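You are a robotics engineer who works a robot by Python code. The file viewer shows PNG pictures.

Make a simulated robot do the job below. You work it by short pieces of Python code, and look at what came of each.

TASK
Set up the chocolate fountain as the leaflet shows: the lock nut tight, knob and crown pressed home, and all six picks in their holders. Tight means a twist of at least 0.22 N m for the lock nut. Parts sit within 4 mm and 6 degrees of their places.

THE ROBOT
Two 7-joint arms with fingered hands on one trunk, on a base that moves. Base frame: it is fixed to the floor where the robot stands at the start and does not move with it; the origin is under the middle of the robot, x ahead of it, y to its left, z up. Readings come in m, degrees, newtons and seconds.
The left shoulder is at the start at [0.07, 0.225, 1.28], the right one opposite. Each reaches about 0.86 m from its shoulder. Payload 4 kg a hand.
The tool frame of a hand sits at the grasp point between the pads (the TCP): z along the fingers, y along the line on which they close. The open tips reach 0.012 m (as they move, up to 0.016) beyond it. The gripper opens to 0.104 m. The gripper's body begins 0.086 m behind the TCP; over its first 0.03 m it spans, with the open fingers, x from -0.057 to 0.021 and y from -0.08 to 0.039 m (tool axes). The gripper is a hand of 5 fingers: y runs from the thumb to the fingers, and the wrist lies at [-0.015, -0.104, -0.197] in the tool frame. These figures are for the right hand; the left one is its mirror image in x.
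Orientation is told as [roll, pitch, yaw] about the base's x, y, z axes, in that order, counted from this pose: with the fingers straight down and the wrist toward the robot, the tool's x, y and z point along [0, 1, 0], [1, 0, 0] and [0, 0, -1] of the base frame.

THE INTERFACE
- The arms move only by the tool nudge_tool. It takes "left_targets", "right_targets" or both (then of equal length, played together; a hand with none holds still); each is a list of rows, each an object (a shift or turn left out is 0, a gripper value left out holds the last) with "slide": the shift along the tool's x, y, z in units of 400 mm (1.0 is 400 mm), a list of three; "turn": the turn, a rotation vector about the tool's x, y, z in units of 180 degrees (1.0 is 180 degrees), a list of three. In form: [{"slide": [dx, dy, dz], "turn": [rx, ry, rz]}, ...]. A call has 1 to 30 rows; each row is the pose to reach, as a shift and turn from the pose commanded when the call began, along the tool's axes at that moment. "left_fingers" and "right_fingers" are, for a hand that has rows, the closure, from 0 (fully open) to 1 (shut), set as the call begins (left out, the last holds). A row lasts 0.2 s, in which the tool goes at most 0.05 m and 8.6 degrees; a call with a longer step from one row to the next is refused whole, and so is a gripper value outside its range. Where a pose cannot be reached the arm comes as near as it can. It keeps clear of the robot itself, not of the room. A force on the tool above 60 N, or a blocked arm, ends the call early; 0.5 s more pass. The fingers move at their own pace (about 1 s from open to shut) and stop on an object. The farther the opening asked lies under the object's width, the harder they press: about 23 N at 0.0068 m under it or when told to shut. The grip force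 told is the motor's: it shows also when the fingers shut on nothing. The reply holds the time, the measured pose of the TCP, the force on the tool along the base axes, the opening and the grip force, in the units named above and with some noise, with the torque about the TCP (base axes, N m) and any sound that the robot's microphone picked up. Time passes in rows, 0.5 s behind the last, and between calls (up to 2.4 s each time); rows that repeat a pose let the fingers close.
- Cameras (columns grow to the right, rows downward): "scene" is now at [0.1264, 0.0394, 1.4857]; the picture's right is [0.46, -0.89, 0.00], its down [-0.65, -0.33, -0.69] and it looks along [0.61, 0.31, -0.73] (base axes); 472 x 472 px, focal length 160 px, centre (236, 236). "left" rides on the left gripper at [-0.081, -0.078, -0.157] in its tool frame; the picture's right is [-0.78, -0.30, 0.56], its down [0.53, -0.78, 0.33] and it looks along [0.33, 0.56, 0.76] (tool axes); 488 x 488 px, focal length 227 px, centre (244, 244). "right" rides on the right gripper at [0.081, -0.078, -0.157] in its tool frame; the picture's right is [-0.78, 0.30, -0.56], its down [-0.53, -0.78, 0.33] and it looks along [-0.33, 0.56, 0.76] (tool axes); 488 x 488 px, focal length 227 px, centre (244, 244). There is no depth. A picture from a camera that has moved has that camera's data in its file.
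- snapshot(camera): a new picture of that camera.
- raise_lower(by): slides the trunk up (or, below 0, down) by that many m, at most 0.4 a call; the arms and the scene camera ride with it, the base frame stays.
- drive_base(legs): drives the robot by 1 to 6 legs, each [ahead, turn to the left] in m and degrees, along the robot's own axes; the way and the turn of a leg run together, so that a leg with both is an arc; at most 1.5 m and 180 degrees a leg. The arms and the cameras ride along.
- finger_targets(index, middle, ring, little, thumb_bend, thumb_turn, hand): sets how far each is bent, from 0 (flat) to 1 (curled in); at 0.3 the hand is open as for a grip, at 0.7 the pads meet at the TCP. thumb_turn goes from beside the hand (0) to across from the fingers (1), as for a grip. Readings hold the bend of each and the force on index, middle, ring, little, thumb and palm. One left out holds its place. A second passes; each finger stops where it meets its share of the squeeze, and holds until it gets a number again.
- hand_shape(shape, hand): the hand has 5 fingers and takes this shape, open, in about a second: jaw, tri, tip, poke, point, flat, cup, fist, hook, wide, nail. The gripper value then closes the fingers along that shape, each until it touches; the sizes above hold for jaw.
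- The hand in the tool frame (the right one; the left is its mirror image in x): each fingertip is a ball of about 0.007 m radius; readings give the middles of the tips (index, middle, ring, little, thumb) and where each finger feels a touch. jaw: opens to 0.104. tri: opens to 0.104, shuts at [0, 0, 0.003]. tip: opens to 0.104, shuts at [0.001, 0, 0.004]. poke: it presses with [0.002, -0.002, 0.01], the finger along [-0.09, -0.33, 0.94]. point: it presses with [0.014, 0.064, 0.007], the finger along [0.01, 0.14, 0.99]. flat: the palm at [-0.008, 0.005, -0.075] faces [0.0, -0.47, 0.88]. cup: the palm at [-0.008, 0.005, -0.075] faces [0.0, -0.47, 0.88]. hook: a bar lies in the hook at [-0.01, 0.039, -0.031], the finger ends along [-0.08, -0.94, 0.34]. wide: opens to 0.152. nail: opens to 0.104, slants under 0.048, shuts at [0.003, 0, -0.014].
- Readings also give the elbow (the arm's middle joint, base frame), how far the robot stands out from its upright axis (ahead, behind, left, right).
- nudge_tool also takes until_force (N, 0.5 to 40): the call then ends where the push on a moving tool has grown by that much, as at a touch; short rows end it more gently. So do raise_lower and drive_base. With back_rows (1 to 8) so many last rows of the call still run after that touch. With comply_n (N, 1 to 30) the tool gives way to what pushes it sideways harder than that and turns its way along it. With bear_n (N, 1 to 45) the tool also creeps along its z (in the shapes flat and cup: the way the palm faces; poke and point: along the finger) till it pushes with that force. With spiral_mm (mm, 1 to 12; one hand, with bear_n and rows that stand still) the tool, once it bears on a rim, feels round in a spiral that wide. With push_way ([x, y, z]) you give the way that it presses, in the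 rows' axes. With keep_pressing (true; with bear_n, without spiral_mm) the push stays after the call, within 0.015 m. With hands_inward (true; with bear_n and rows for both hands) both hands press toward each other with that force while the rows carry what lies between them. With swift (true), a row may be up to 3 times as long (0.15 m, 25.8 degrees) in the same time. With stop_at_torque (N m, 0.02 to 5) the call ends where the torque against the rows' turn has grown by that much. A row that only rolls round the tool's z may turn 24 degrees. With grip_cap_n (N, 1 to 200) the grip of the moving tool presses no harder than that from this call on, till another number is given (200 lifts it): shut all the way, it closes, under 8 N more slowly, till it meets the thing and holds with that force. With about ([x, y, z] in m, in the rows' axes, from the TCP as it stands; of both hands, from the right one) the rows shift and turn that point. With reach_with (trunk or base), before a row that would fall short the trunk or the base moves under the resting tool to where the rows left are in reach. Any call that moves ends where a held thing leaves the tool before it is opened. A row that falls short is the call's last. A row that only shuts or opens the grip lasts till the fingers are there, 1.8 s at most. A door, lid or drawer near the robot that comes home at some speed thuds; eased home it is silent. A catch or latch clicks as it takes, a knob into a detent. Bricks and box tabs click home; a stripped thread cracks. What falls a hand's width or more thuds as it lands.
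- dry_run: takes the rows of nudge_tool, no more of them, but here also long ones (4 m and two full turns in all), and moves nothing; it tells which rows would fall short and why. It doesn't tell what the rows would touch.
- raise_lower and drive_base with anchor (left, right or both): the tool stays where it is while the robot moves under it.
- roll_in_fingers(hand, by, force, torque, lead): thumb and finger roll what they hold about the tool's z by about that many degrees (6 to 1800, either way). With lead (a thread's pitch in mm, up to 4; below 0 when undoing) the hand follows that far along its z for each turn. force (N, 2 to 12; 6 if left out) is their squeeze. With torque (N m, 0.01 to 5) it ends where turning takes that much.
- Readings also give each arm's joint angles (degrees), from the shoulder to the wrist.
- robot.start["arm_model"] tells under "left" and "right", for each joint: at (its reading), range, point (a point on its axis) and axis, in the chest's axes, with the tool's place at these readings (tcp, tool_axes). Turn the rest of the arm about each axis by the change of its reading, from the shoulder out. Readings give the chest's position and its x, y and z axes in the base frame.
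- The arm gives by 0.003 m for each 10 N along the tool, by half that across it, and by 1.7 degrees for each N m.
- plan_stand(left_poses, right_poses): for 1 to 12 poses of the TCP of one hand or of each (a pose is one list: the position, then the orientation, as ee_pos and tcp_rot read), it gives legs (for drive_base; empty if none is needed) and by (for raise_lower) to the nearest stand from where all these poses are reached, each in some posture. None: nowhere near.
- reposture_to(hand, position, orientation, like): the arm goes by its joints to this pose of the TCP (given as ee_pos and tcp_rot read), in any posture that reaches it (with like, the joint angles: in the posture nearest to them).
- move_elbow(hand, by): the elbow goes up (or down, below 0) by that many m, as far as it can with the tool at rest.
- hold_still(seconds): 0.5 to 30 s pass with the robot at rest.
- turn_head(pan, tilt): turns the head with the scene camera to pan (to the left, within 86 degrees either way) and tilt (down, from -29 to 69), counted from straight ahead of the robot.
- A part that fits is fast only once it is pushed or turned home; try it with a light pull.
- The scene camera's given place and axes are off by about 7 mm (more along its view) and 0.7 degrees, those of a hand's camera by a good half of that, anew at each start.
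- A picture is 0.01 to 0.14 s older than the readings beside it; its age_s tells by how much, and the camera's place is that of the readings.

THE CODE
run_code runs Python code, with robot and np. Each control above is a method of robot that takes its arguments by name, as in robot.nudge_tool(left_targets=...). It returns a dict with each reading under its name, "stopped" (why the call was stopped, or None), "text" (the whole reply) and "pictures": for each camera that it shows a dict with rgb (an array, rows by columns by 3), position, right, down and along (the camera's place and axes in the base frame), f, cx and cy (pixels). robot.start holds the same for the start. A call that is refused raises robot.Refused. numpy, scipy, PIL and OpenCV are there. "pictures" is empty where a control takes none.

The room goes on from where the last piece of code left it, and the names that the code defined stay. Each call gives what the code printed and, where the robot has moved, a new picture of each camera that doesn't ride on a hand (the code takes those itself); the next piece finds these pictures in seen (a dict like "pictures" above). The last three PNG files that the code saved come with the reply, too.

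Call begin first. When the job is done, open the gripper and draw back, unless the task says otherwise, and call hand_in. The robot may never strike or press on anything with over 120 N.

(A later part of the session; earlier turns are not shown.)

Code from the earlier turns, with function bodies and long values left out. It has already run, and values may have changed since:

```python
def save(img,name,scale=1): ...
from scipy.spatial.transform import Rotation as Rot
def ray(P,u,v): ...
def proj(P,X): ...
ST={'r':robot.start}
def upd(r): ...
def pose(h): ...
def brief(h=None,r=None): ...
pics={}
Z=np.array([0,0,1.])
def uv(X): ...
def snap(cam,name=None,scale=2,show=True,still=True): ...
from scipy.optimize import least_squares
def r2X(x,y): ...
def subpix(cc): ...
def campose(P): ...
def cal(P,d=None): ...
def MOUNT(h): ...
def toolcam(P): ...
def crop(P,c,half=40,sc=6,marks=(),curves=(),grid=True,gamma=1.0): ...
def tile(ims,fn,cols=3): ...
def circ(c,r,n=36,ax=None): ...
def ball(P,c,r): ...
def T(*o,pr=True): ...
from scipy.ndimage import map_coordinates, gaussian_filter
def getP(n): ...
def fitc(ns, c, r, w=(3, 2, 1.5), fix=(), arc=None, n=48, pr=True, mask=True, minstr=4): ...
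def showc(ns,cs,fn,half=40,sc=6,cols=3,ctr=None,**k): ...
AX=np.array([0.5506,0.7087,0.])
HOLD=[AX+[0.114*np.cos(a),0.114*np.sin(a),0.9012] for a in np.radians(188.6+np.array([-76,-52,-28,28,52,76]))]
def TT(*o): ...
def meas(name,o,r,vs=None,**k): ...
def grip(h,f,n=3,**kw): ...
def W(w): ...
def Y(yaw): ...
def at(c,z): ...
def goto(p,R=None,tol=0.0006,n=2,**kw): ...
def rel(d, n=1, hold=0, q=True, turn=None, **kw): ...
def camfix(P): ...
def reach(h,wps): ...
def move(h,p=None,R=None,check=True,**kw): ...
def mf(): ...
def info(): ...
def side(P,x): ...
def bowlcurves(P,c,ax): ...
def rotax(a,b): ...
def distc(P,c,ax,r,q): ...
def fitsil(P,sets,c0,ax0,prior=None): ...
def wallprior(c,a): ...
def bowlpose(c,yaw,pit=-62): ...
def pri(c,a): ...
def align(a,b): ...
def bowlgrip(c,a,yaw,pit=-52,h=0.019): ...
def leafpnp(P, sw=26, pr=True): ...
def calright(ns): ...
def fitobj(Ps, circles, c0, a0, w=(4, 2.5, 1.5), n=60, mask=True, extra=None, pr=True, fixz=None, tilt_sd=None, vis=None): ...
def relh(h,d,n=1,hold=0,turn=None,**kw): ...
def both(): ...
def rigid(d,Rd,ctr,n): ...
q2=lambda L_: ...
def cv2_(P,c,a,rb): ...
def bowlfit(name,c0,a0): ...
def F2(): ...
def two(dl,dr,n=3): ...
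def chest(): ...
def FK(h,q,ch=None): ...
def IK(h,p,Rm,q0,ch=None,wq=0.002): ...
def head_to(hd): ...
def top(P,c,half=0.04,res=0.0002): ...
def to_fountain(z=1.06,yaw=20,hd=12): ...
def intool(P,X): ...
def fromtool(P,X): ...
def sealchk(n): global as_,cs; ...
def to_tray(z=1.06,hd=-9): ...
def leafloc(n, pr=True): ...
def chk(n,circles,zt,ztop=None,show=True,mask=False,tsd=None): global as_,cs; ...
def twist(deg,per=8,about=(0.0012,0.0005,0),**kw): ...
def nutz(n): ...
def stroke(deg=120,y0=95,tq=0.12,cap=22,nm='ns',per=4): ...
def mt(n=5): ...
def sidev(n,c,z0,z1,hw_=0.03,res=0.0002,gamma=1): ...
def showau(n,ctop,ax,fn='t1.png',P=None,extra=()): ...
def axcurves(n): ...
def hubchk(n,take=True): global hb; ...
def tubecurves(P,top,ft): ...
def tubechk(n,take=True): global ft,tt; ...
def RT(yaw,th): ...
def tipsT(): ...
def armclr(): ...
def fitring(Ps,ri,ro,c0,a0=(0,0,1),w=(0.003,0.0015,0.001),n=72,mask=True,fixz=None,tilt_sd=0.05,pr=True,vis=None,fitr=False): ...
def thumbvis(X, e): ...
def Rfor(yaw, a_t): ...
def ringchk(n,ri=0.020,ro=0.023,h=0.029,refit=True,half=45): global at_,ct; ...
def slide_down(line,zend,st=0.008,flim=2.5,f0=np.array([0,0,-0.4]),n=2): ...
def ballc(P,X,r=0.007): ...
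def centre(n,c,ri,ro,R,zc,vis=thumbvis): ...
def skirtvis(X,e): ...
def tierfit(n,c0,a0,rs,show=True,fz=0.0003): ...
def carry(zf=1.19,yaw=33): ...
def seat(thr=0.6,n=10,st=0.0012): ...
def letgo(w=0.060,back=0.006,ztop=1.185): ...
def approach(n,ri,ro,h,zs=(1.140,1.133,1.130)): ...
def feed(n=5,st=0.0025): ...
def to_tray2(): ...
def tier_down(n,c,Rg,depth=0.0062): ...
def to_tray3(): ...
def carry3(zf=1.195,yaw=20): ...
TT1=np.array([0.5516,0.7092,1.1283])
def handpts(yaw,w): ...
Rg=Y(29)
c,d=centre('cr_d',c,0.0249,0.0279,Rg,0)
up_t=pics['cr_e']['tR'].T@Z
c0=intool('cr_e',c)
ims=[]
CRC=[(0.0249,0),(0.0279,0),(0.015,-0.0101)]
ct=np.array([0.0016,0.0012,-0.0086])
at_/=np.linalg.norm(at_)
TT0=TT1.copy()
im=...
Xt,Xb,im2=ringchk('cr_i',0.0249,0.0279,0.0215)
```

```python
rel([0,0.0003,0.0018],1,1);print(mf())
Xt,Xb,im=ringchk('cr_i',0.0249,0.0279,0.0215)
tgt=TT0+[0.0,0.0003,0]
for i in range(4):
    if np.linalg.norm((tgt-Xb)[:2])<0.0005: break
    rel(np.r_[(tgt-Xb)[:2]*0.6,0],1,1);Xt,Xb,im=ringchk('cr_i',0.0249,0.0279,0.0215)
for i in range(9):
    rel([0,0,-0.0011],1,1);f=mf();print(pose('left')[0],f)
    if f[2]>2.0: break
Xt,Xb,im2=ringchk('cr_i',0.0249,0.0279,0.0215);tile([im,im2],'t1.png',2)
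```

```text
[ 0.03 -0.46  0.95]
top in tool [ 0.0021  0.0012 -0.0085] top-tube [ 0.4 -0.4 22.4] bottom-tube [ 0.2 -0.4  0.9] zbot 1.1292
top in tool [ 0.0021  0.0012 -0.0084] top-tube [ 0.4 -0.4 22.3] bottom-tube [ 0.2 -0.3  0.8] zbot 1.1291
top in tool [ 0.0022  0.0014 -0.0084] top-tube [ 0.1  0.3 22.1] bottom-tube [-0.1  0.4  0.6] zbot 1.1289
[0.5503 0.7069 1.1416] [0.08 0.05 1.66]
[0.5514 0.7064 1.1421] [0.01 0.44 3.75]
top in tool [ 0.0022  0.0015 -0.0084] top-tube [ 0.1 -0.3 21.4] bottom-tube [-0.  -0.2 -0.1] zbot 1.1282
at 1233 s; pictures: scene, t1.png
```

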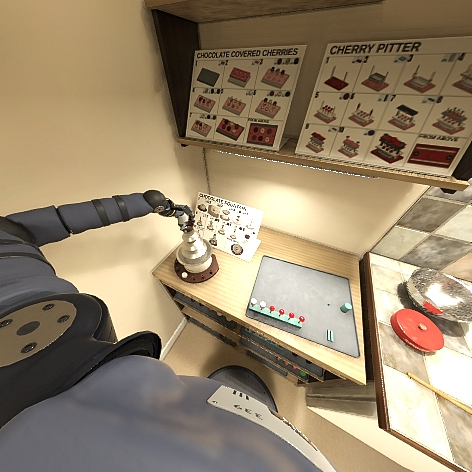

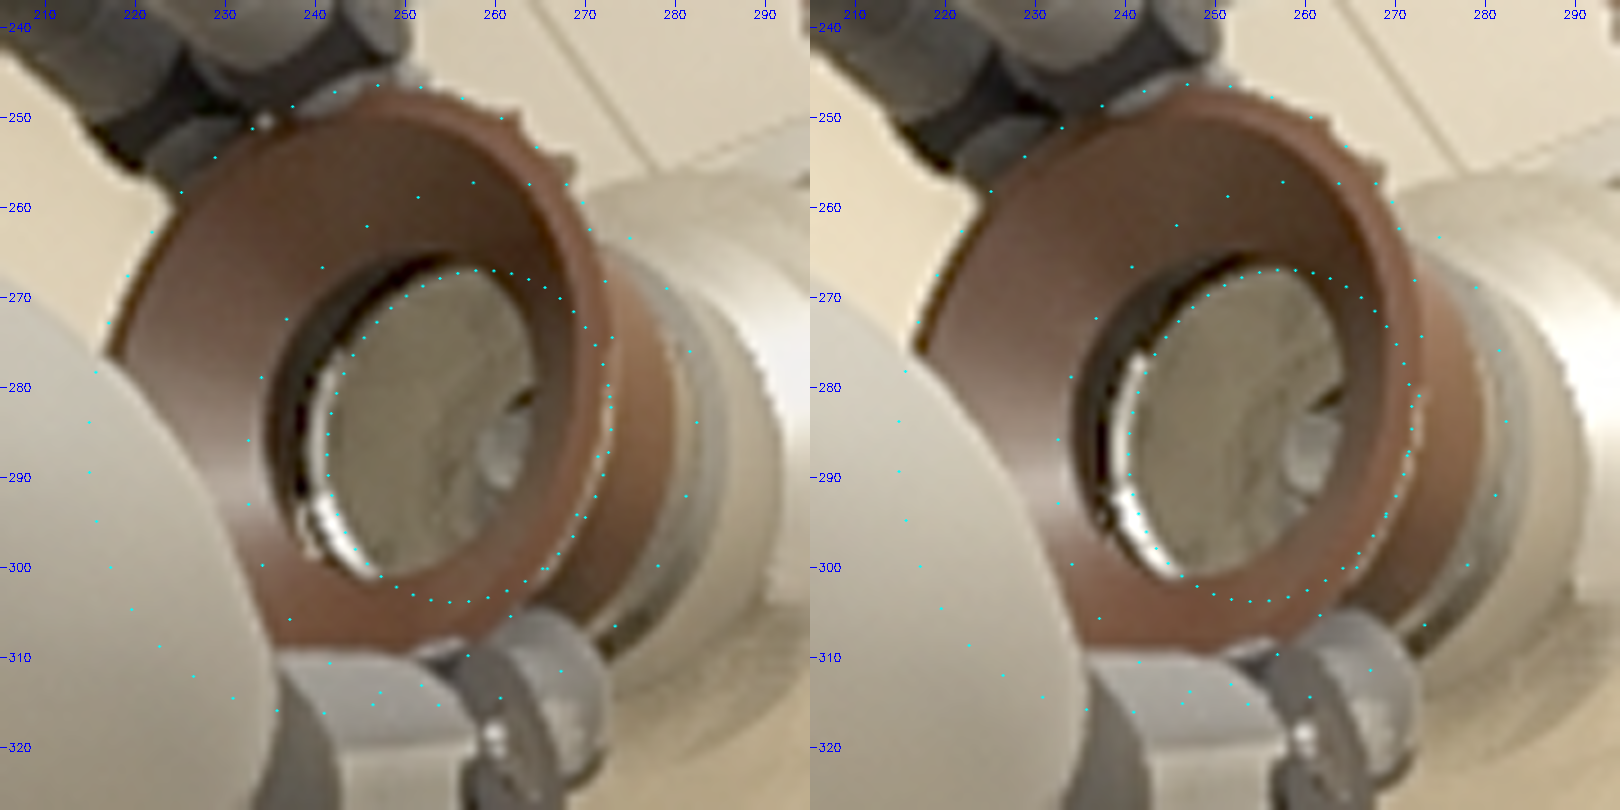

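```python
rel([0,0,0.001],1,1)
grip('left',W(0.030),4,grip_cap_n=18);brief('left')
Xt,Xb,im=ringchk('cr_i',0.0249,0.0279,0.0215)
r=upd(robot.nudge_tool(left_targets=[{}]*5,bear_n=12,spiral_mm=2))
print(r['text'][:900])
Xt,Xb,im2=ringchk('cr_i',0.0249,0.0279,0.0215);tile([im,im2],'t1.png',2)
```

```text
left t 1234.6 p [0.5514, 0.7076, 1.1419] rot [0.2, -0.2, 20.3] F [-0.5, -0.9, 2.4] T [-0.01, -0.03, -0.01] w 0.0376 g 18.3 ff [9.0, 9.0, 0.1, 0.0, 17.3, 0.1] stop None
top in tool [ 0.0024  0.0013 -0.0084] top-tube [-0.1  0.6 21.3] bottom-tube [-0.2  0.7 -0.2] zbot 1.1281
time: 1242.0
left_ee_pos: [0.5531, 0.7059, 1.1334]
left_tcp_rot: [8.6, -0.2, 20.1]
left_wrist_force: [-1.6, -0.5, 2.1]
left_mean force: [0.01, -0.18, 6.47]
left_ft_torque: [-0.01, 0.03, -0.03]
left_width: 0.0372
left_gripper_force: 17.7
left_shape: tri
left_bend: [0.56, 0.56, 1.0, 1.0, 0.55, 1.0]
left_finger forces: [9.2, 9.0, 0.0, 0.0, 19.0, 0.0]
left_fingertips: [[-0.008, 0.0249, 0.0039], [0.0088, 0.0259, 0.0025], [0.025, -0.0037, -0.065], [0.0367, -0.0049, -0.0703], [0.0002, -0.027, 0.0037]]
left_touch: [[-0.0066, 0.0222, 0.0007], [0.0083, 0.0203, 0.0024], -, -, [0.0012, -0.0227, -0.0007]]
left_joint angles: [68.5, 80.5, -81.3, 106.7, 50.5, -54.8, 44.6]
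left_elbow: [0.1616, 0.7104, 1.3947]
right_ee_pos: [0.5093, -0.2362, 1.3464]
right_tcp_rot: [-0.4, -0.4, -0.2]
right_wrist_force: [-0.3, -0.1, -0.2]
right_mean force: [-0.03, -0.03, -0.09]
right_ft_torque: [-0.04, -0.01, 0.01]
right_wi
top in tool [ 0.0017  0.0012 -0.0084] top-tube [ 2.8 -1.5 13.4] bottom-tube [ 1.6  1.5 -7.9] zbot 1.1204
at 1243 s; pictures: scene, t1.png
```

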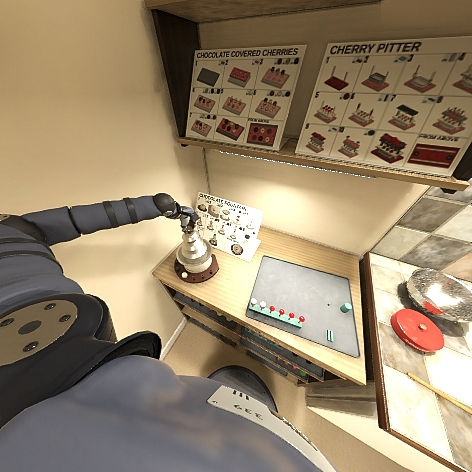

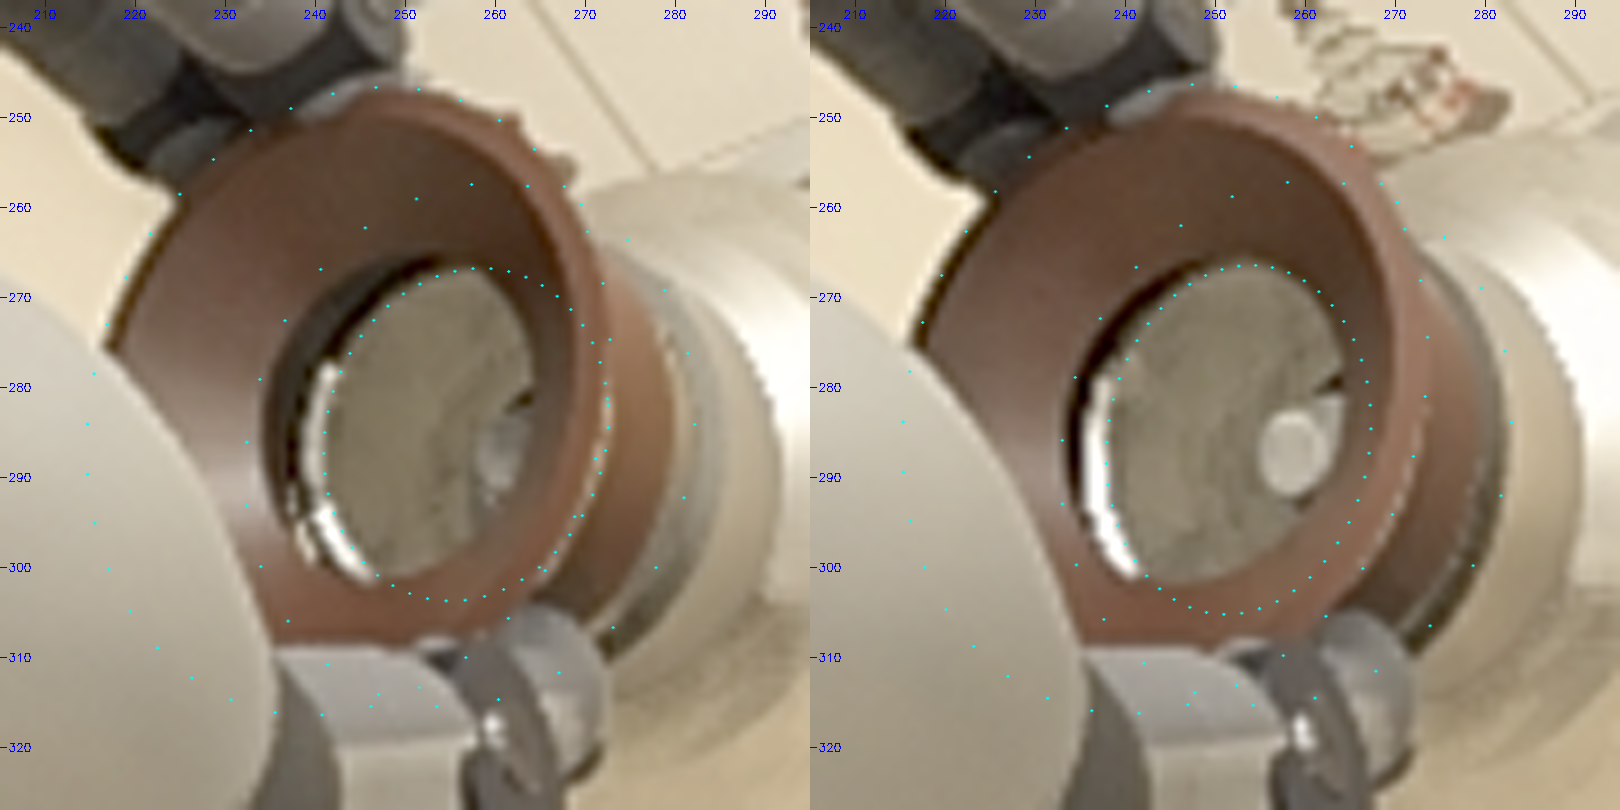

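```python
print(r['text'][900:]);print(r['stopped'])
P=getP('cr_i')
Xc=fromtool('cr_i',ct);a0=pics['cr_i']['tR']@at_
cw,aw=fitobj([P],CRC,Xc,a0,w=(2,1.5,1.2),mask=False,vis=thumbvis,tilt_sd=8,fixz=(Xc[2],0.0005))
cw2,aw2=fitring([P],0.0249,0.0279,Xc,a0,fixz=(Xc,0.0005),mask=False,vis=thumbvis,tilt_sd=8)
print(a0,mf())
save(crop(P,(255,285),70,7,curves=[proj(P,circ(cw+h*aw,r_,36,aw)) for r_,h in CRC+[(0.0225,-0.0215)]]+[proj(P,circ(at(TT0,1.1155),0.0236,60))],gamma=0.6),'t1.png')
```

```text
dth: 0.0275
right_gripper_force: 0.1
right_shape: tri
right_bend: [0.6, 0.6, 0.95, 0.96, 0.59, 1.0]
right_finger forces: [0.0, 0.0, 0.1, 0.1, 0.0, 0.0]
right_fingertips: [[0.0079, 0.0201, 0.0045], [-0.0089, 0.0203, 0.0037], [-0.0246, -0.0077, -0.0554], [-0.0375, -0.0094, -0.0609], [0.0001, -0.0204, 0.0033]]
right_joint angles: [68.9, 136.7, -51.3, 137.1, 103.9, -59.5, 22.7]
right_elbow: [0.1049, -0.3351, 1.51]
left joints allow a turn about the tool's z of: [190.0, -140.0]
the left tool went since the first touch: [0.0026, 0.0001, -0.0075]
trunk travel left (down, up): [-0.911, 0.029]
robot x, y, heading: [0.1458, 0.1481, 12.4]
stands out: [0.585, 0.27, 0.613, 0.539]
chest position: [0.1431, 0.1475, 1.4153]
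chest axes: [[0.9762, 0.2169, 0.0], [-0.2169, 0.9762, -0.0002], [0.0, 0.0002, 1.0]]
head pan, tilt: [25.0, 44.9]
stopped in row 5 (left hand): it sank and bears again, or is held from two sides; the commanded pose is now the measured one
stopped in row 5 (left hand): it sank and bears again, or is held from two sides; the commanded pose is now the measured one
c [0.5541 0.7077 1.1424] a [ 0.091  -0.1837  0.9788] n 110 med 0.17
c [0.5546 0.7082 1.1416] a [ 0.0786 -0.1842  0.9797] rm 0.0264 n 50 med 0.11
[ 0.0548 -0.1415  0.9884] [-0.09 -0.09  1.26]
at 1243 s; pictures: scene, t1.png
```

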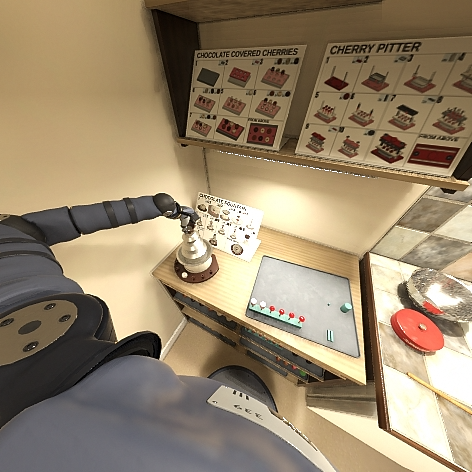

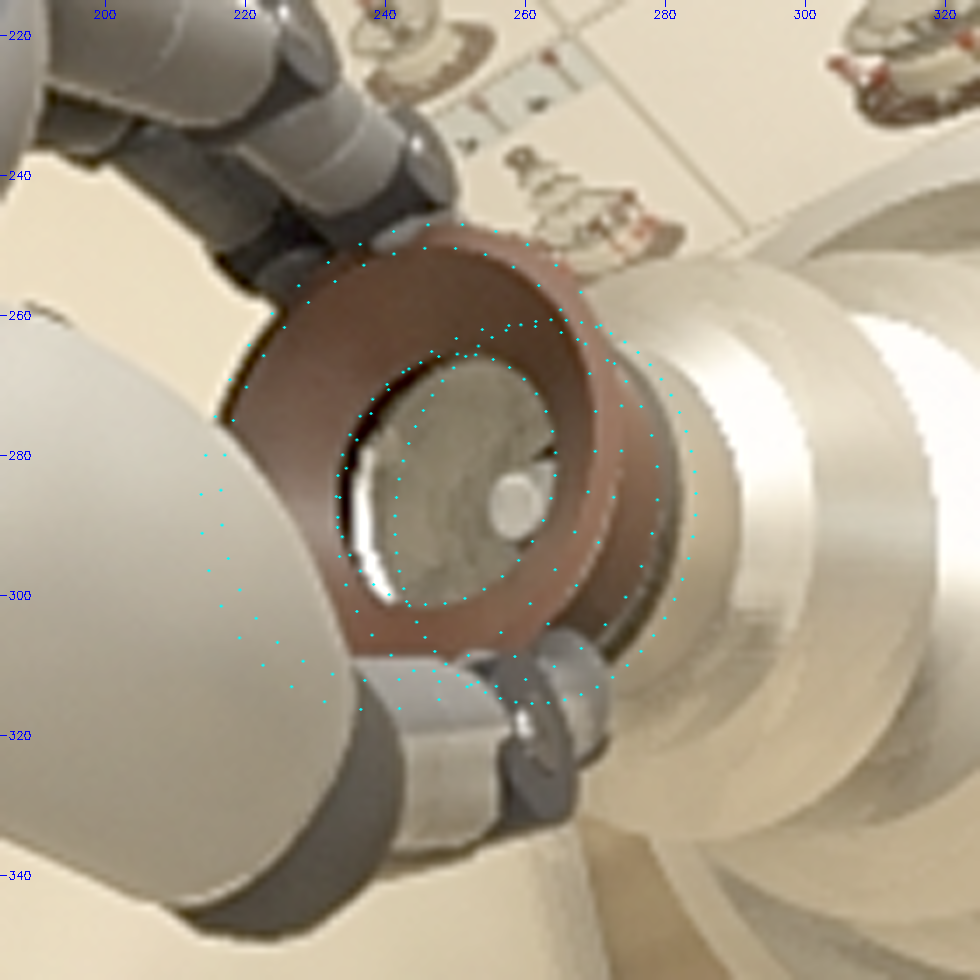

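```python
def rotabout(rv_deg,piv,d=(0,0,0),n=2,hold=2,**kw):
    p,Rm=pose('left');rows=[]
    for i in range(1,n+1):
        Q=Rot.from_rotvec(np.radians(np.array(rv_deg))*i/n).as_matrix()
        pn=piv+Q@(p-piv)+np.array(d)*i/n
        rows.append({'slide':(Rm.T@(pn-p)/0.4).tolist(),'turn':(Rm.T@np.array(rv_deg)*i/n/180).tolist()})
    return upd(robot.nudge_tool(left_targets=rows+[rows[-1]]*hold,**kw))
def crownpose(n):
    global cw,aw
    snap('left',n,show=False);leafloc(n,pr=False);P=getP(n)
    Xc=fromtool(n,ct)
    cw,aw=fitobj([P],CRC,Xc,aw,w=(2.5,1.5,1.2),mask=False,vis=thumbvis,tilt_sd=8,fixz=(Xc[2],0.0007),pr=False)
    print('crown top',cw,'axis',aw,'tilt %.1f'%np.degrees(np.arccos(aw[2])),'rot',ST['r']['left_tcp_rot'],'F',ST['r']['left_mean force'],'T',ST['r']['left_ft_torque'])
    return crop(P,(255,285),60,7,curves=[proj(P,circ(cw+h*aw,r_,36,aw)) for r_,h in CRC]+[proj(P,circ(at(TT0,1.1155),0.0236,60))],gamma=0.6)
ims=[]
for i in range(4):
    v=np.cross(aw,Z);ang=np.degrees(np.linalg.norm(v))
    if ang<1: break
    rr=rotabout(v/np.linalg.norm(v)*min(ang,3),at(cw-aw*0.015,1.127),d=(0,0,-0.0002))
    print([l for l in rr['text'].split('\n') if 'sound' in l or 'heard' in l])
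    ims.append(crownpose('cr_j'))
    if np.linalg.norm(ST['r']['left_mean force'])>10: break
tile(ims[-2:],'t1.png',2)
```

```text
[]
crown top [0.5537 0.7075 1.1422] axis [ 0.0654 -0.1365  0.9885] tilt 8.7 rot [5.4, -0.6, 20.0] F [-0.32, 0.41, 0.06] T [-0.02, 0.0, 0.01]
[]
crown top [0.5543 0.7091 1.142 ] axis [ 0.044  -0.0818  0.9957] tilt 5.3 rot [2.3, -0.9, 20.2] F [-0.93, 0.02, -0.13] T [0.02, -0.04, 0.04]
[]
crown top [0.5543 0.7096 1.1413] axis [ 0.0265 -0.0439  0.9987] tilt 2.9 rot [-0.7, -1.5, 20.1] F [-0.38, 0.08, 0.06] T [0.01, 0.04, -0.05]
[]
crown top [0.553  0.7104 1.1417] axis [ 0.0068 -0.011   0.9999] tilt 0.7 rot [-3.3, -1.8, 20.2] F [-0.23, 0.29, -0.02] T [-0.01, 0.01, 0.01]
at 1249 s; pictures: scene, t1.png
```

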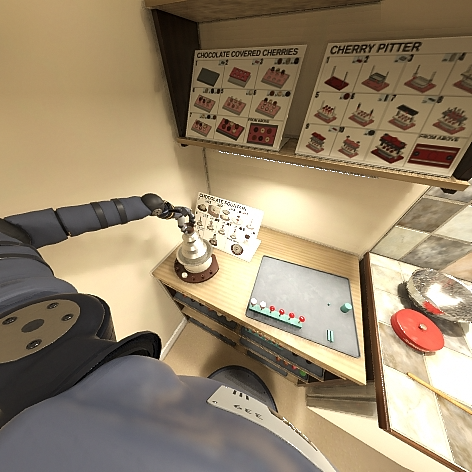

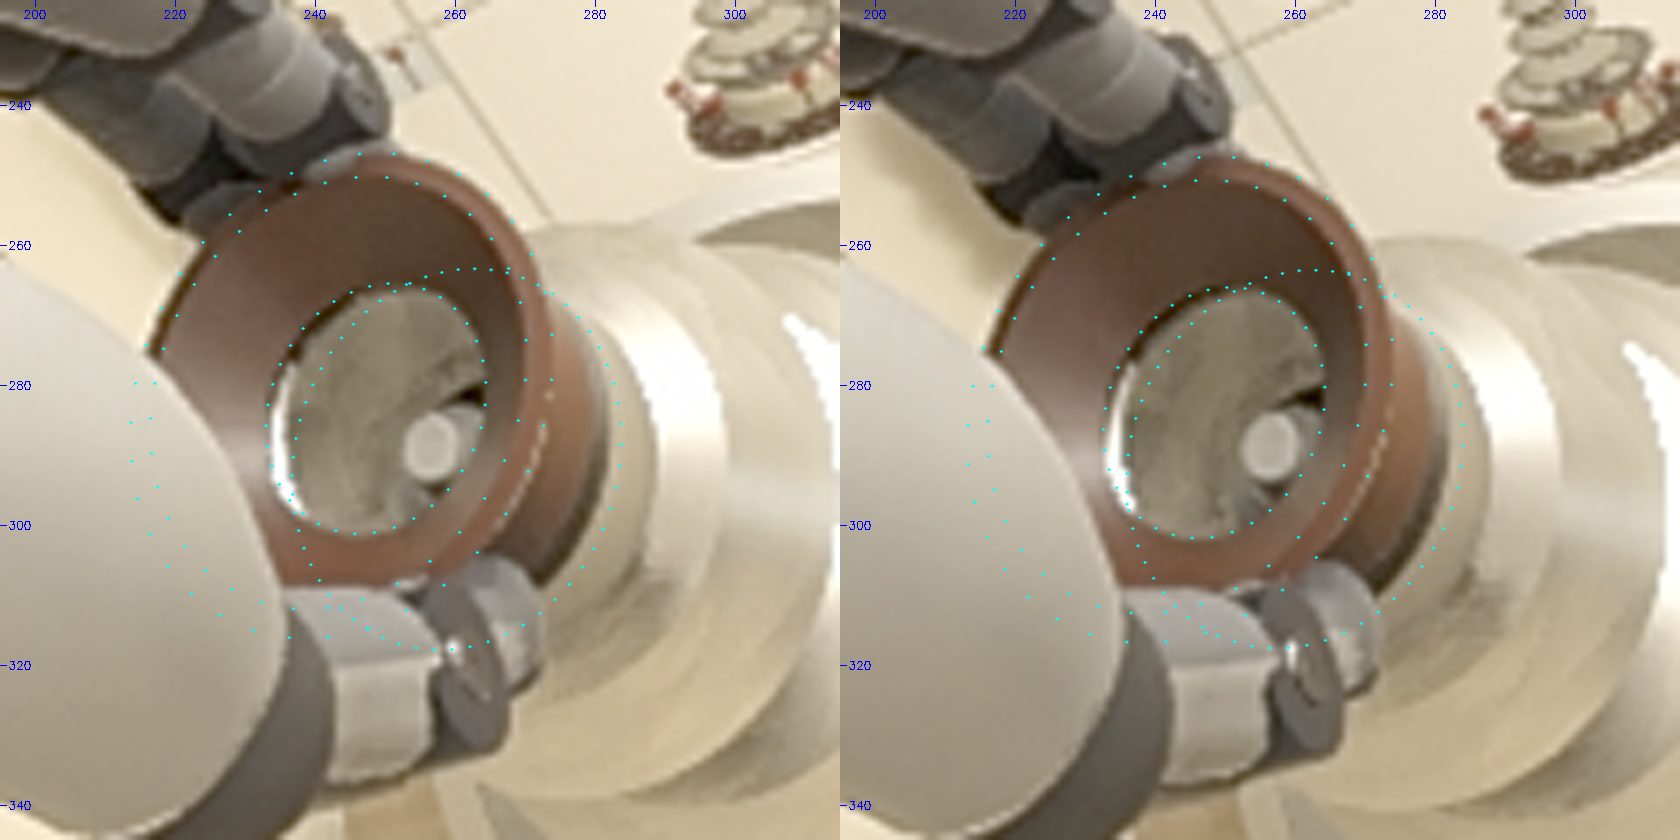

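```python
def snd(r): return [l for l in r['text'].split('\n') if any(k in l.lower() for k in ('sound','heard','click','snap','micro'))]
rr=rel([-0.0008,-0.0006,-0.0005],1,2);print(pose('left')[0],rr['left_mean force'],snd(rr))
for i in range(12):
    rr=rel([0,0,-0.001],1,3);f=rr['left_mean force'];print(pose('left')[0],f,rr['left_tcp_rot'],rr['left_width'],snd(rr))
    if f[2]>16: break
save(crownpose('cr_k'),'t1.png')
```

```text
[0.5523 0.7073 1.1322] [-0.17, 0.54, -0.43] []
[0.5527 0.7078 1.1301] [0.06, 0.23, 0.18] [-3.3, -1.8, 20.2] 0.0364 []
[0.5524 0.7087 1.129 ] [-0.27, 0.55, -0.53] [-3.3, -2.1, 20.2] 0.0364 ['heard: snap']
[0.5524 0.7088 1.1289] [0.63, 1.17, 0.18] [-3.5, -1.7, 20.1] 0.0365 []
[0.5528 0.7082 1.1288] [-0.55, 0.9, 2.0] [-3.3, -1.8, 20.2] 0.0365 []
[0.5524 0.7067 1.1285] [-0.35, 0.76, 2.41] [-3.3, -1.8, 20.2] 0.0365 []
[0.552  0.7063 1.1284] [0.54, 1.17, 3.54] [-3.5, -1.9, 20.2] 0.0365 []
[0.5519 0.7072 1.1282] [0.46, 0.71, 5.28] [-3.5, -1.9, 20.2] 0.0365 []
[0.5522 0.7088 1.1277] [-1.15, 0.45, 7.17] [-3.5, -1.9, 20.2] 0.0365 []
[0.5521 0.7085 1.1275] [-1.01, 0.66, 8.29] [-3.5, -2.0, 20.1] 0.0367 []
[0.5522 0.7083 1.1274] [-0.82, 1.29, 9.85] [-3.6, -2.1, 20.2] 0.0367 []
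[0.5531 0.7074 1.1286] [-0.92, 1.36, 10.24] [-3.4, -2.0, 20.3] 0.0376 []
[0.5529 0.7078 1.1283] [-0.79, 1.67, 12.93] [-3.5, -2.1, 20.2] 0.0379 []
crown top [0.5525 0.7099 1.1377] axis [-0.0152 -0.0124  0.9998] tilt 1.1 rot [-3.5, -2.1, 20.2] F [-0.82, 1.37, 12.93] T [0.05, 0.01, 0.03]
at 1261 s; pictures: scene, t1.png
```

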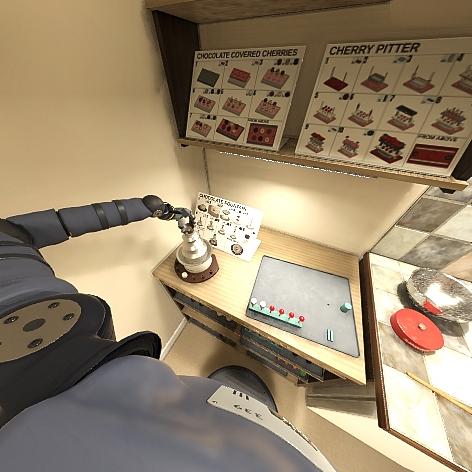

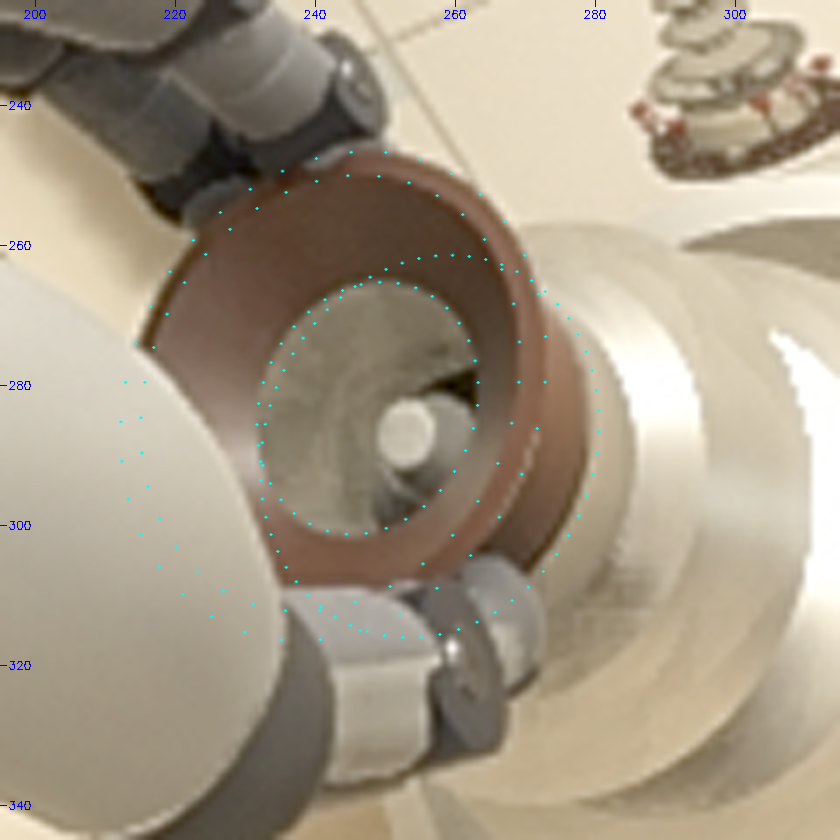

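```python
for i in range(4):
    rr=rel([0,0,-0.001],1,3);f=rr['left_mean force'];print(pose('left')[0],f,snd(rr))
    if f[2]>17: break
for i in range(22):
    f=ST['r']['left_mean force']
    rr=rel([0,0,0.0015 if f[2]>4 else 0.0005],1,3);f=rr['left_mean force'];print(pose('left')[0],f,snd(rr))
    if f[2]<-2.3 or pose('left')[0][2]>1.1315: break
save(crownpose('cr_k'),'t1.png')
```

```text
[0.5527 0.707  1.1275] [-0.97, 1.59, 14.12] []
[0.553  0.7066 1.1273] [-1.3, 1.71, 15.49] []
[0.5529 0.7068 1.1273] [-1.28, 1.42, 15.69] []
[0.5528 0.7069 1.1271] [-0.85, 1.46, 16.76] []
[0.5531 0.7066 1.1272] [-1.17, 1.68, 16.26] []
[0.5529 0.7068 1.1273] [-1.01, 1.06, 14.18] []
[0.5528 0.707  1.1275] [-0.49, 0.84, 11.77] []
[0.5526 0.7068 1.1278] [-0.58, 1.27, 9.97] []
[0.5534 0.707  1.1291] [-0.89, 0.81, 7.08] []
[0.5531 0.7072 1.1292] [0.22, -0.03, 4.93] []
[0.5534 0.7074 1.1294] [-0.62, -0.18, 2.94] []
[0.5535 0.7074 1.1294] [-0.46, 0.29, 2.93] []
[0.5522 0.7096 1.1278] [0.24, -0.58, 1.14] []
[0.5526 0.7091 1.1278] [-0.15, -0.16, 0.27] []
[0.5529 0.7087 1.1286] [-0.17, -0.04, 0.12] []
[0.5529 0.7087 1.1286] [-0.06, 0.3, 0.19] []
[0.5528 0.7087 1.1286] [-0.55, 0.16, 0.04] []
[0.5525 0.7088 1.1288] [0.4, -0.02, -1.77] []
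[0.5532 0.7075 1.1291] [-0.29, 0.33, -3.31] []
crown top [0.553  0.7109 1.1383] axis [-0.0077  0.0027  1.    ] tilt 0.5 rot [-3.4, -1.6, 20.2] F [-0.09, -0.08, -3.2] T [0.04, 0.0, -0.03]
at 1279 s; pictures: scene, t1.png
```

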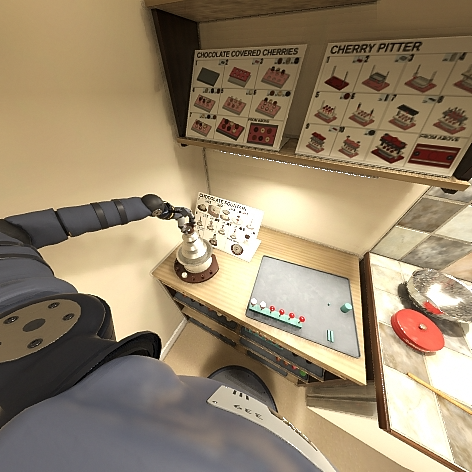

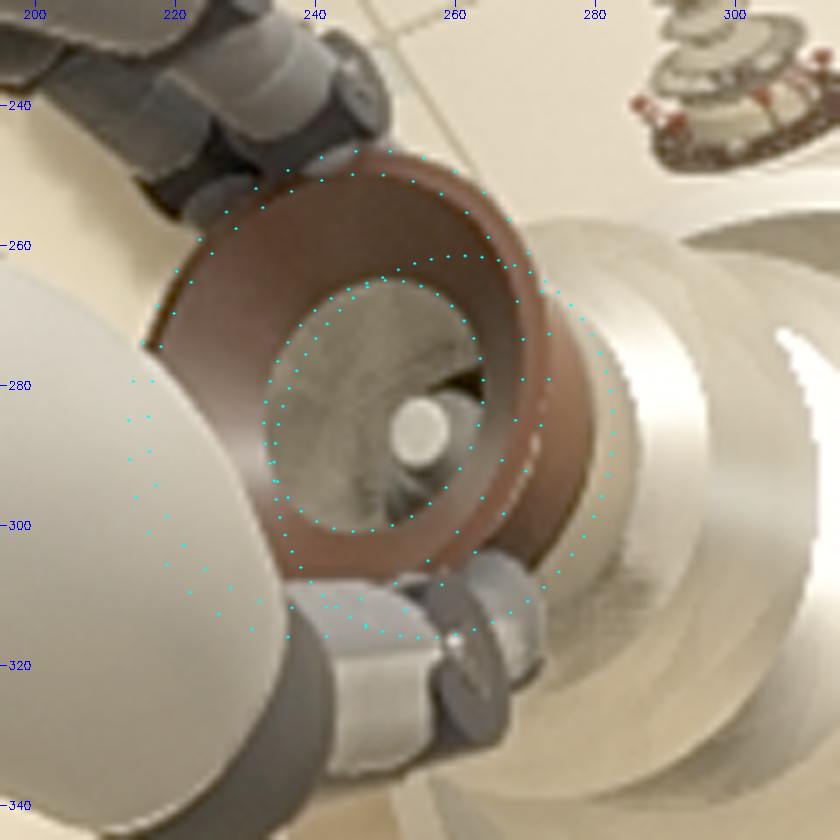

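```python
for i in range(6):
    rr=rel([-0.0002,-0.0002,-0.0006],1,3);f=rr['left_mean force'];print(pose('left')[0],f)
    if f[2]>0.2: break
grip('left',W(0.050),3);grip('left',W(0.072),3);brief('left')
rel([0,0,0.06],7,1,q=False)
ns=[]
for i,yaw in enumerate((20,70,-25)):
    goto(at(AX,1.19),Y(yaw));n='cw_%d'%i;snap('left',n,show=False);leafloc(n);ns.append(n)
cw,aw=fitobj(ns,CRC,at(AX,1.138),[0,0,1],w=(3,2,1.2),mask=False,vis=thumbvis,tilt_sd=5)
c3,r3=fitc(ns,at(AX,1.12),0.004,w=(2,1.5,1),mask=False)
print((cw-AX)[:2]*1000)
tile([crop(getP(n),proj(getP(n),at(AX,1.08)),70,4,curves=[proj(getP(n),circ(cw+h*aw,r_,36,aw)) for r_,h in CRC]) for n in ns],'t1.png',3)
```

```text
[0.5522 0.7071 1.1287] [-0.36, 0.25, -2.97]
[0.5517 0.7072 1.1284] [0.18, -0.2, -0.98]
[0.5523 0.7082 1.128 ] [-0.18, -0.38, -0.14]
[0.5509 0.7075 1.128 ] [0.11, -0.2, -0.1]
[0.5508 0.7074 1.1279] [0.39, -0.2, 1.97]
left t 1286.4 p [0.5507, 0.7061, 1.1261] rot [-3.5, -1.9, 20.3] F [-0.3, -0.6, 0.2] T [0.02, -0.02, 0.01] w 0.0704 g 0.0 ff [0.1, 0.0, 0.1, 0.1, 0.1, 0.0] stop None
left t 1288.2 p [0.5511, 0.7068, 1.1864] rot [-3.5, -1.9, 20.3] F [-0.4, 0.0, -0.1] T [0.01, -0.01, -0.02] w 0.0704 g 0.1 ff [0.0, 0.0, 0.0, 0.0, 0.1, 0.1] stop None
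leaf 57 [-0.25 -1.16  0.08]
leaf 10 [0.   0.12 0.52]
c [0.5505 0.7085 1.1396] a [ 0.0026 -0.0027  1.    ] n 447 med 0.24
c [0.5503 0.7086 1.1203] uv [0.6805 0.5847] r 0.0039 n 140 med 0.23
[-0.0834 -0.1773]
at 1299 s; pictures: scene, t1.png
```

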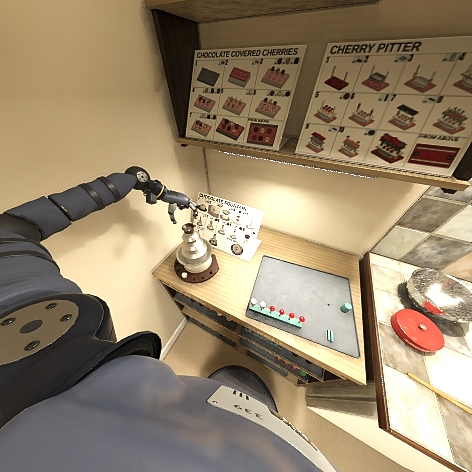

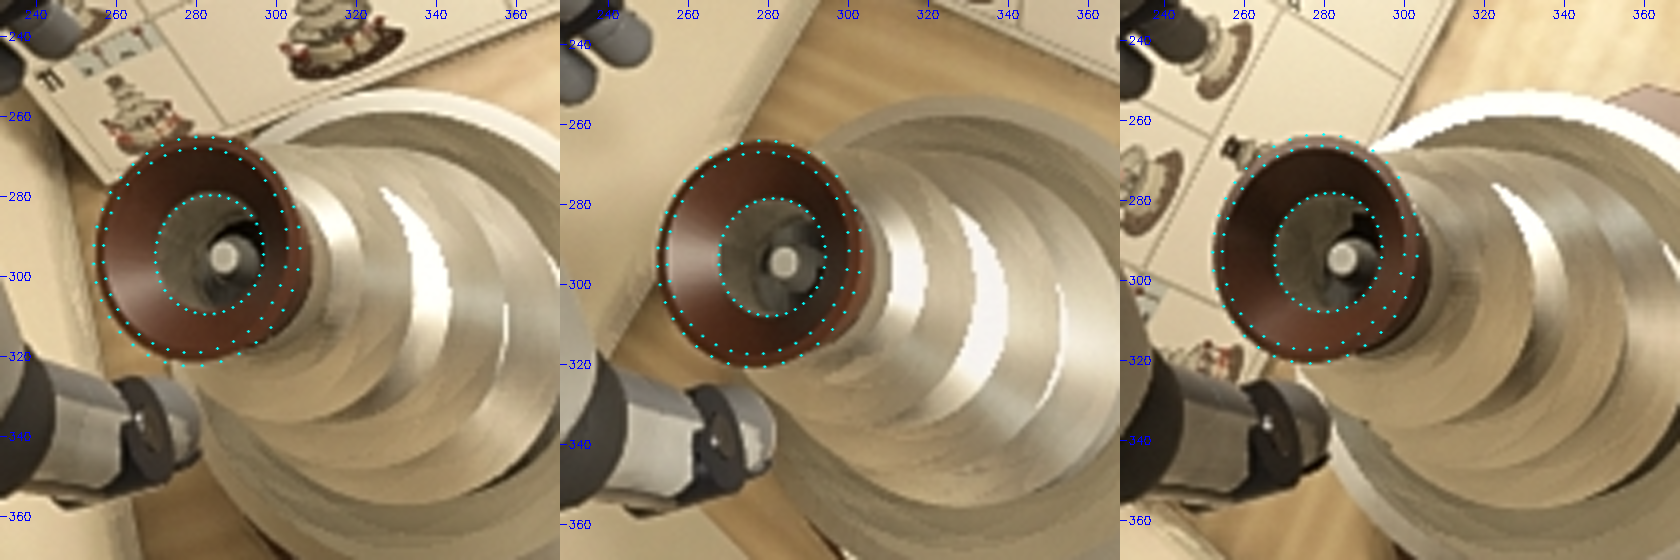

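```python
print(np.array(HOLD))
PHI=[112.6,136.6,160.6,216.6,240.6,264.6]
cp,cR=chest()
q0=[43.6,80.9,-60.2,101.7,56.5,-44.2,40.2]
for zc in (1.30,1.38):
    ch=(np.r_[cp[:2],zc],cR)
    for i in range(6):
        for yaw,th in ([(PHI[i]-90+10,0)] if i<3 else [(PHI[i]-90+10,0),(PHI[i]-270+10,-25),(PHI[i]-270+10,-35)]):
            q,e=IK('left',at(HOLD[i],0.955),RT(yaw,th),q0,ch);pts=FK('left',q,ch)[2]
            print(zc,i,round(yaw),th,q.round(),round(e,1),'elb',uv(pts[3]).round(2),'wr',uv(pts[5]).round(2))
def fitball(ns,c,r=0.0113,pr=True):
    x=np.r_[c,r];Ps=[getP(n) for n in ns]
    for ww in (6,3,1.5):
        data=[]
        for P in Ps:
            d=x[:3]-P['position'];D=np.linalg.norm(d);X=circ(x[:3]-d/D*x[3]**2/D,x[3]*np.sqrt(1-(x[3]/D)**2),40,d)
            q=proj(P,X);nn=q-proj(P,x[:3]);nn/=np.linalg.norm(nn,axis=1)[:,None]
            im=P['rgb'].astype(float);rd=(im[...,2]-im[...,1]) if BGR else (im[...,0]-im[...,1])
            s=np.arange(-ww-0.5,ww+0.51,0.25);pp=q[:,None]+s[None,:,None]*nn[:,None]
            v=map_coordinates(rd,[pp[...,1]-.5,pp[...,0]-.5],order=1,mode='nearest');g=v[:,:-4]-v[:,4:];k=g.argmax(1)
            ok=(k>0)&(k<g.shape[1]-1)&(g.max(1)>20)&(q>2).all(1)&(q<485).all(1)
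            e=(q+s[2:-2][k][:,None]*nn)[ok]
            if len(e): data.append((P,np.array([ray(P,*a)[1]/np.linalg.norm(ray(P,*a)[1]) for a in e])))
        def f(x):
            return np.concatenate([np.linalg.norm(np.cross(D_,x[:3]-P['position']),axis=1)-x[3] for P,D_ in data])
        s_=least_squares(f,x,loss='cauchy',f_scale=0.0003,x_scale=1e-3);x=s_.x
    if pr: print(x[:3],uv(x[:3]),'r %.4f'%x[3],len(s_.fun),'%.5f'%np.median(abs(s_.fun)))
    return x[:3],x[3]
qq=proj(getP('s_r'),np.array([0.5621,0.209,0.935]));pix=pics['s_r']['rgb'][int(qq[1])+5,int(qq[0])+5];print(pix);BGR=pix[2]>pix[0]
RED=[fitball(['s_a','s_b','s_c','s_d','s_f','s_q','s_r'],np.array([a,b,0.935]))[0] for a,b in [(0.5505,0.2471),(0.5621,0.209),(0.574,0.171),(0.5862,0.1326)]]
PINK=[np.array([0.5265,0.3238,0.9445]),np.array([0.5384,0.2856,0.9446])]
save(np.hstack([sidev('s_f',PINK[0],0.86,0.97,0.025,0.0002),sidev('s_f',PINK[1],0.86,0.97,0.025,0.0002),sidev('s_f',RED[1],0.86,0.97,0.025,0.0002),sidev('s_r',RED[3],0.86,0.97,0.025,0.0002),sidev('s_c',PINK[0],0.86,0.97,0.025,0.0002),sidev('L_h',PINK[0],0.86,0.97,0.025,0.0002)]),'t1.png')
```

```text
[[0.5068 0.8139 0.9012]
 [0.4678 0.787  0.9012]
 [0.4431 0.7466 0.9012]
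 [0.4591 0.6407 0.9012]
 [0.4946 0.6094 0.9012]
 [0.5399 0.5952 0.9012]]
1.3 0 33 0 [ 40.  84. -62.  89.  61. -36.  40.] 0.0 elb [0.27 0.67 1.27] wr [0.56 0.67 1.15]
1.3 1 57 0 [ 38.  88. -64. 103.  41. -54.  82.] 0.0 elb [0.25 0.67 1.28] wr [0.53 0.61 1.15]
1.3 2 81 0 [ 38.  84. -62. 112.  38. -78. 108.] 0.0 elb [0.27 0.67 1.27] wr [0.53 0.55 1.15]
1.3 3 137 0 [  60.   61.  -78.  103.   64. -115.  165.] 0.0 elb [0.38 0.63 1.22] wr [0.63 0.44 1.15]
1.3 3 -43 -25 [ 29.  97. -66. 118.  77. -11. -38.] 0.0 elb [0.23 0.67 1.32] wr [0.46 0.58 1.14]
1.3 3 -43 -35 [ 43.  97. -84. 122.   5. -11.  24.] 0.0 elb [0.22 0.67 1.32] wr [0.44 0.56 1.13]
1.3 4 161 0 [  67.   52.  -82.   83.   80. -115.  172.] 31.1 elb [0.43 0.59 1.22] wr [0.7  0.46 1.15]
1.3 4 -19 -25 [ 35.  85. -67. 125.  23. -41.  31.] 0.0 elb [0.26 0.67 1.27] wr [0.48 0.49 1.14]
1.3 4 -19 -35 [ 33.  83. -68. 129.   6. -50.  37.] 0.0 elb [0.27 0.67 1.25] wr [0.46 0.47 1.13]
1.3 5 185 0 [  97.   29. -147.   57.  137.  -94.  172.] 36.9 elb [0.52 0.5  1.32] wr [0.78 0.48 1.14]
1.3 5 5 -25 [ 42.  68. -67. 121.  20. -71.  47.] 0.0 elb [0.33 0.64 1.2 ] wr [0.54 0.42 1.14]
1.3 5 5 -35 [ 43.  63. -71. 122.  11. -81.  45.] 0.0 elb [0.35 0.63 1.18] wr [0.53 0.39 1.13]
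1.38 0 33 0 [ 34.  77. -64.  81.  54. -28.  45.] 0.0 elb [0.29 0.66 1.31] wr [0.56 0.67 1.15]
1.38 1 57 0 [ 30.  80. -63.  95.  32. -48.  89.] 0.0 elb [0.27 0.67 1.32] wr [0.53 0.61 1.15]
1.38 2 81 0 [ 30.  77. -63. 103.  30. -72. 113.] 0.0 elb [0.28 0.66 1.3 ] wr [0.53 0.55 1.15]
1.38 3 137 0 [  37.   53.  -58.   95.   47. -114.  158.] 0.0 elb [0.37 0.6  1.22] wr [0.63 0.44 1.15]
1.38 3 -43 -25 [ 38.  87. -84. 108.  48.  -5. -14.] 0.0 elb [0.25 0.67 1.35] wr [0.46 0.58 1.14]
1.38 3 -43 -35 [ 16.  87. -66. 112. -36. -13.  61.] 0.0 elb [0.25 0.67 1.35] wr [0.44 0.56 1.13]
1.38 4 161 0 [  47.   45.  -62.   78.   61. -115.  172.] 16.2 elb [0.42 0.57 1.22] wr [0.69 0.45 1.15]
1.38 4 -19 -25 [ 26.  77. -68. 116.   8. -36.  39.] 0.0 elb [0.28 0.66 1.3 ] wr [0.48 0.49 1.14]
1.38 4 -19 -35 [ 24.  74. -69. 118.  -7. -46.  44.] 0.0 elb [0.28 0.66 1.29] wr [0.46 0.47 1.13]
1.38 5 185 0 [  61.   24.  -72.   29.   73. -115.  172.] 38.5 elb [0.51 0.47 1.24] wr [0.8  0.47 1.13]
1.38 5 5 -25 [ 35.  62. -69. 112.  10. -65.  52.] 0.0 elb [0.33 0.63 1.24] wr [0.54 0.42 1.14]
1.38 5 5 -35 [ 36.  58. -73. 111.   2. -74.  50.] 0.0 elb [0.35 0.61 1.23] wr [0.53 0.39 1.13]
[247  25  26]
[0.5499 0.247  0.9338] [0.5881 0.1324 0.9338] r 0.0105 180 0.00031
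[0.562  0.2091 0.9339] [0.5924 0.0929 0.9339] r 0.0104 220 0.00035
[0.574  0.1709 0.9334] [0.5966 0.053  0.9334] r 0.0105 210 0.00036
[0.5861 0.1326 0.9332] [0.6007 0.0131 0.9332] r 0.0105 207 0.00033
at 1299 s; pictures: t1.png
```

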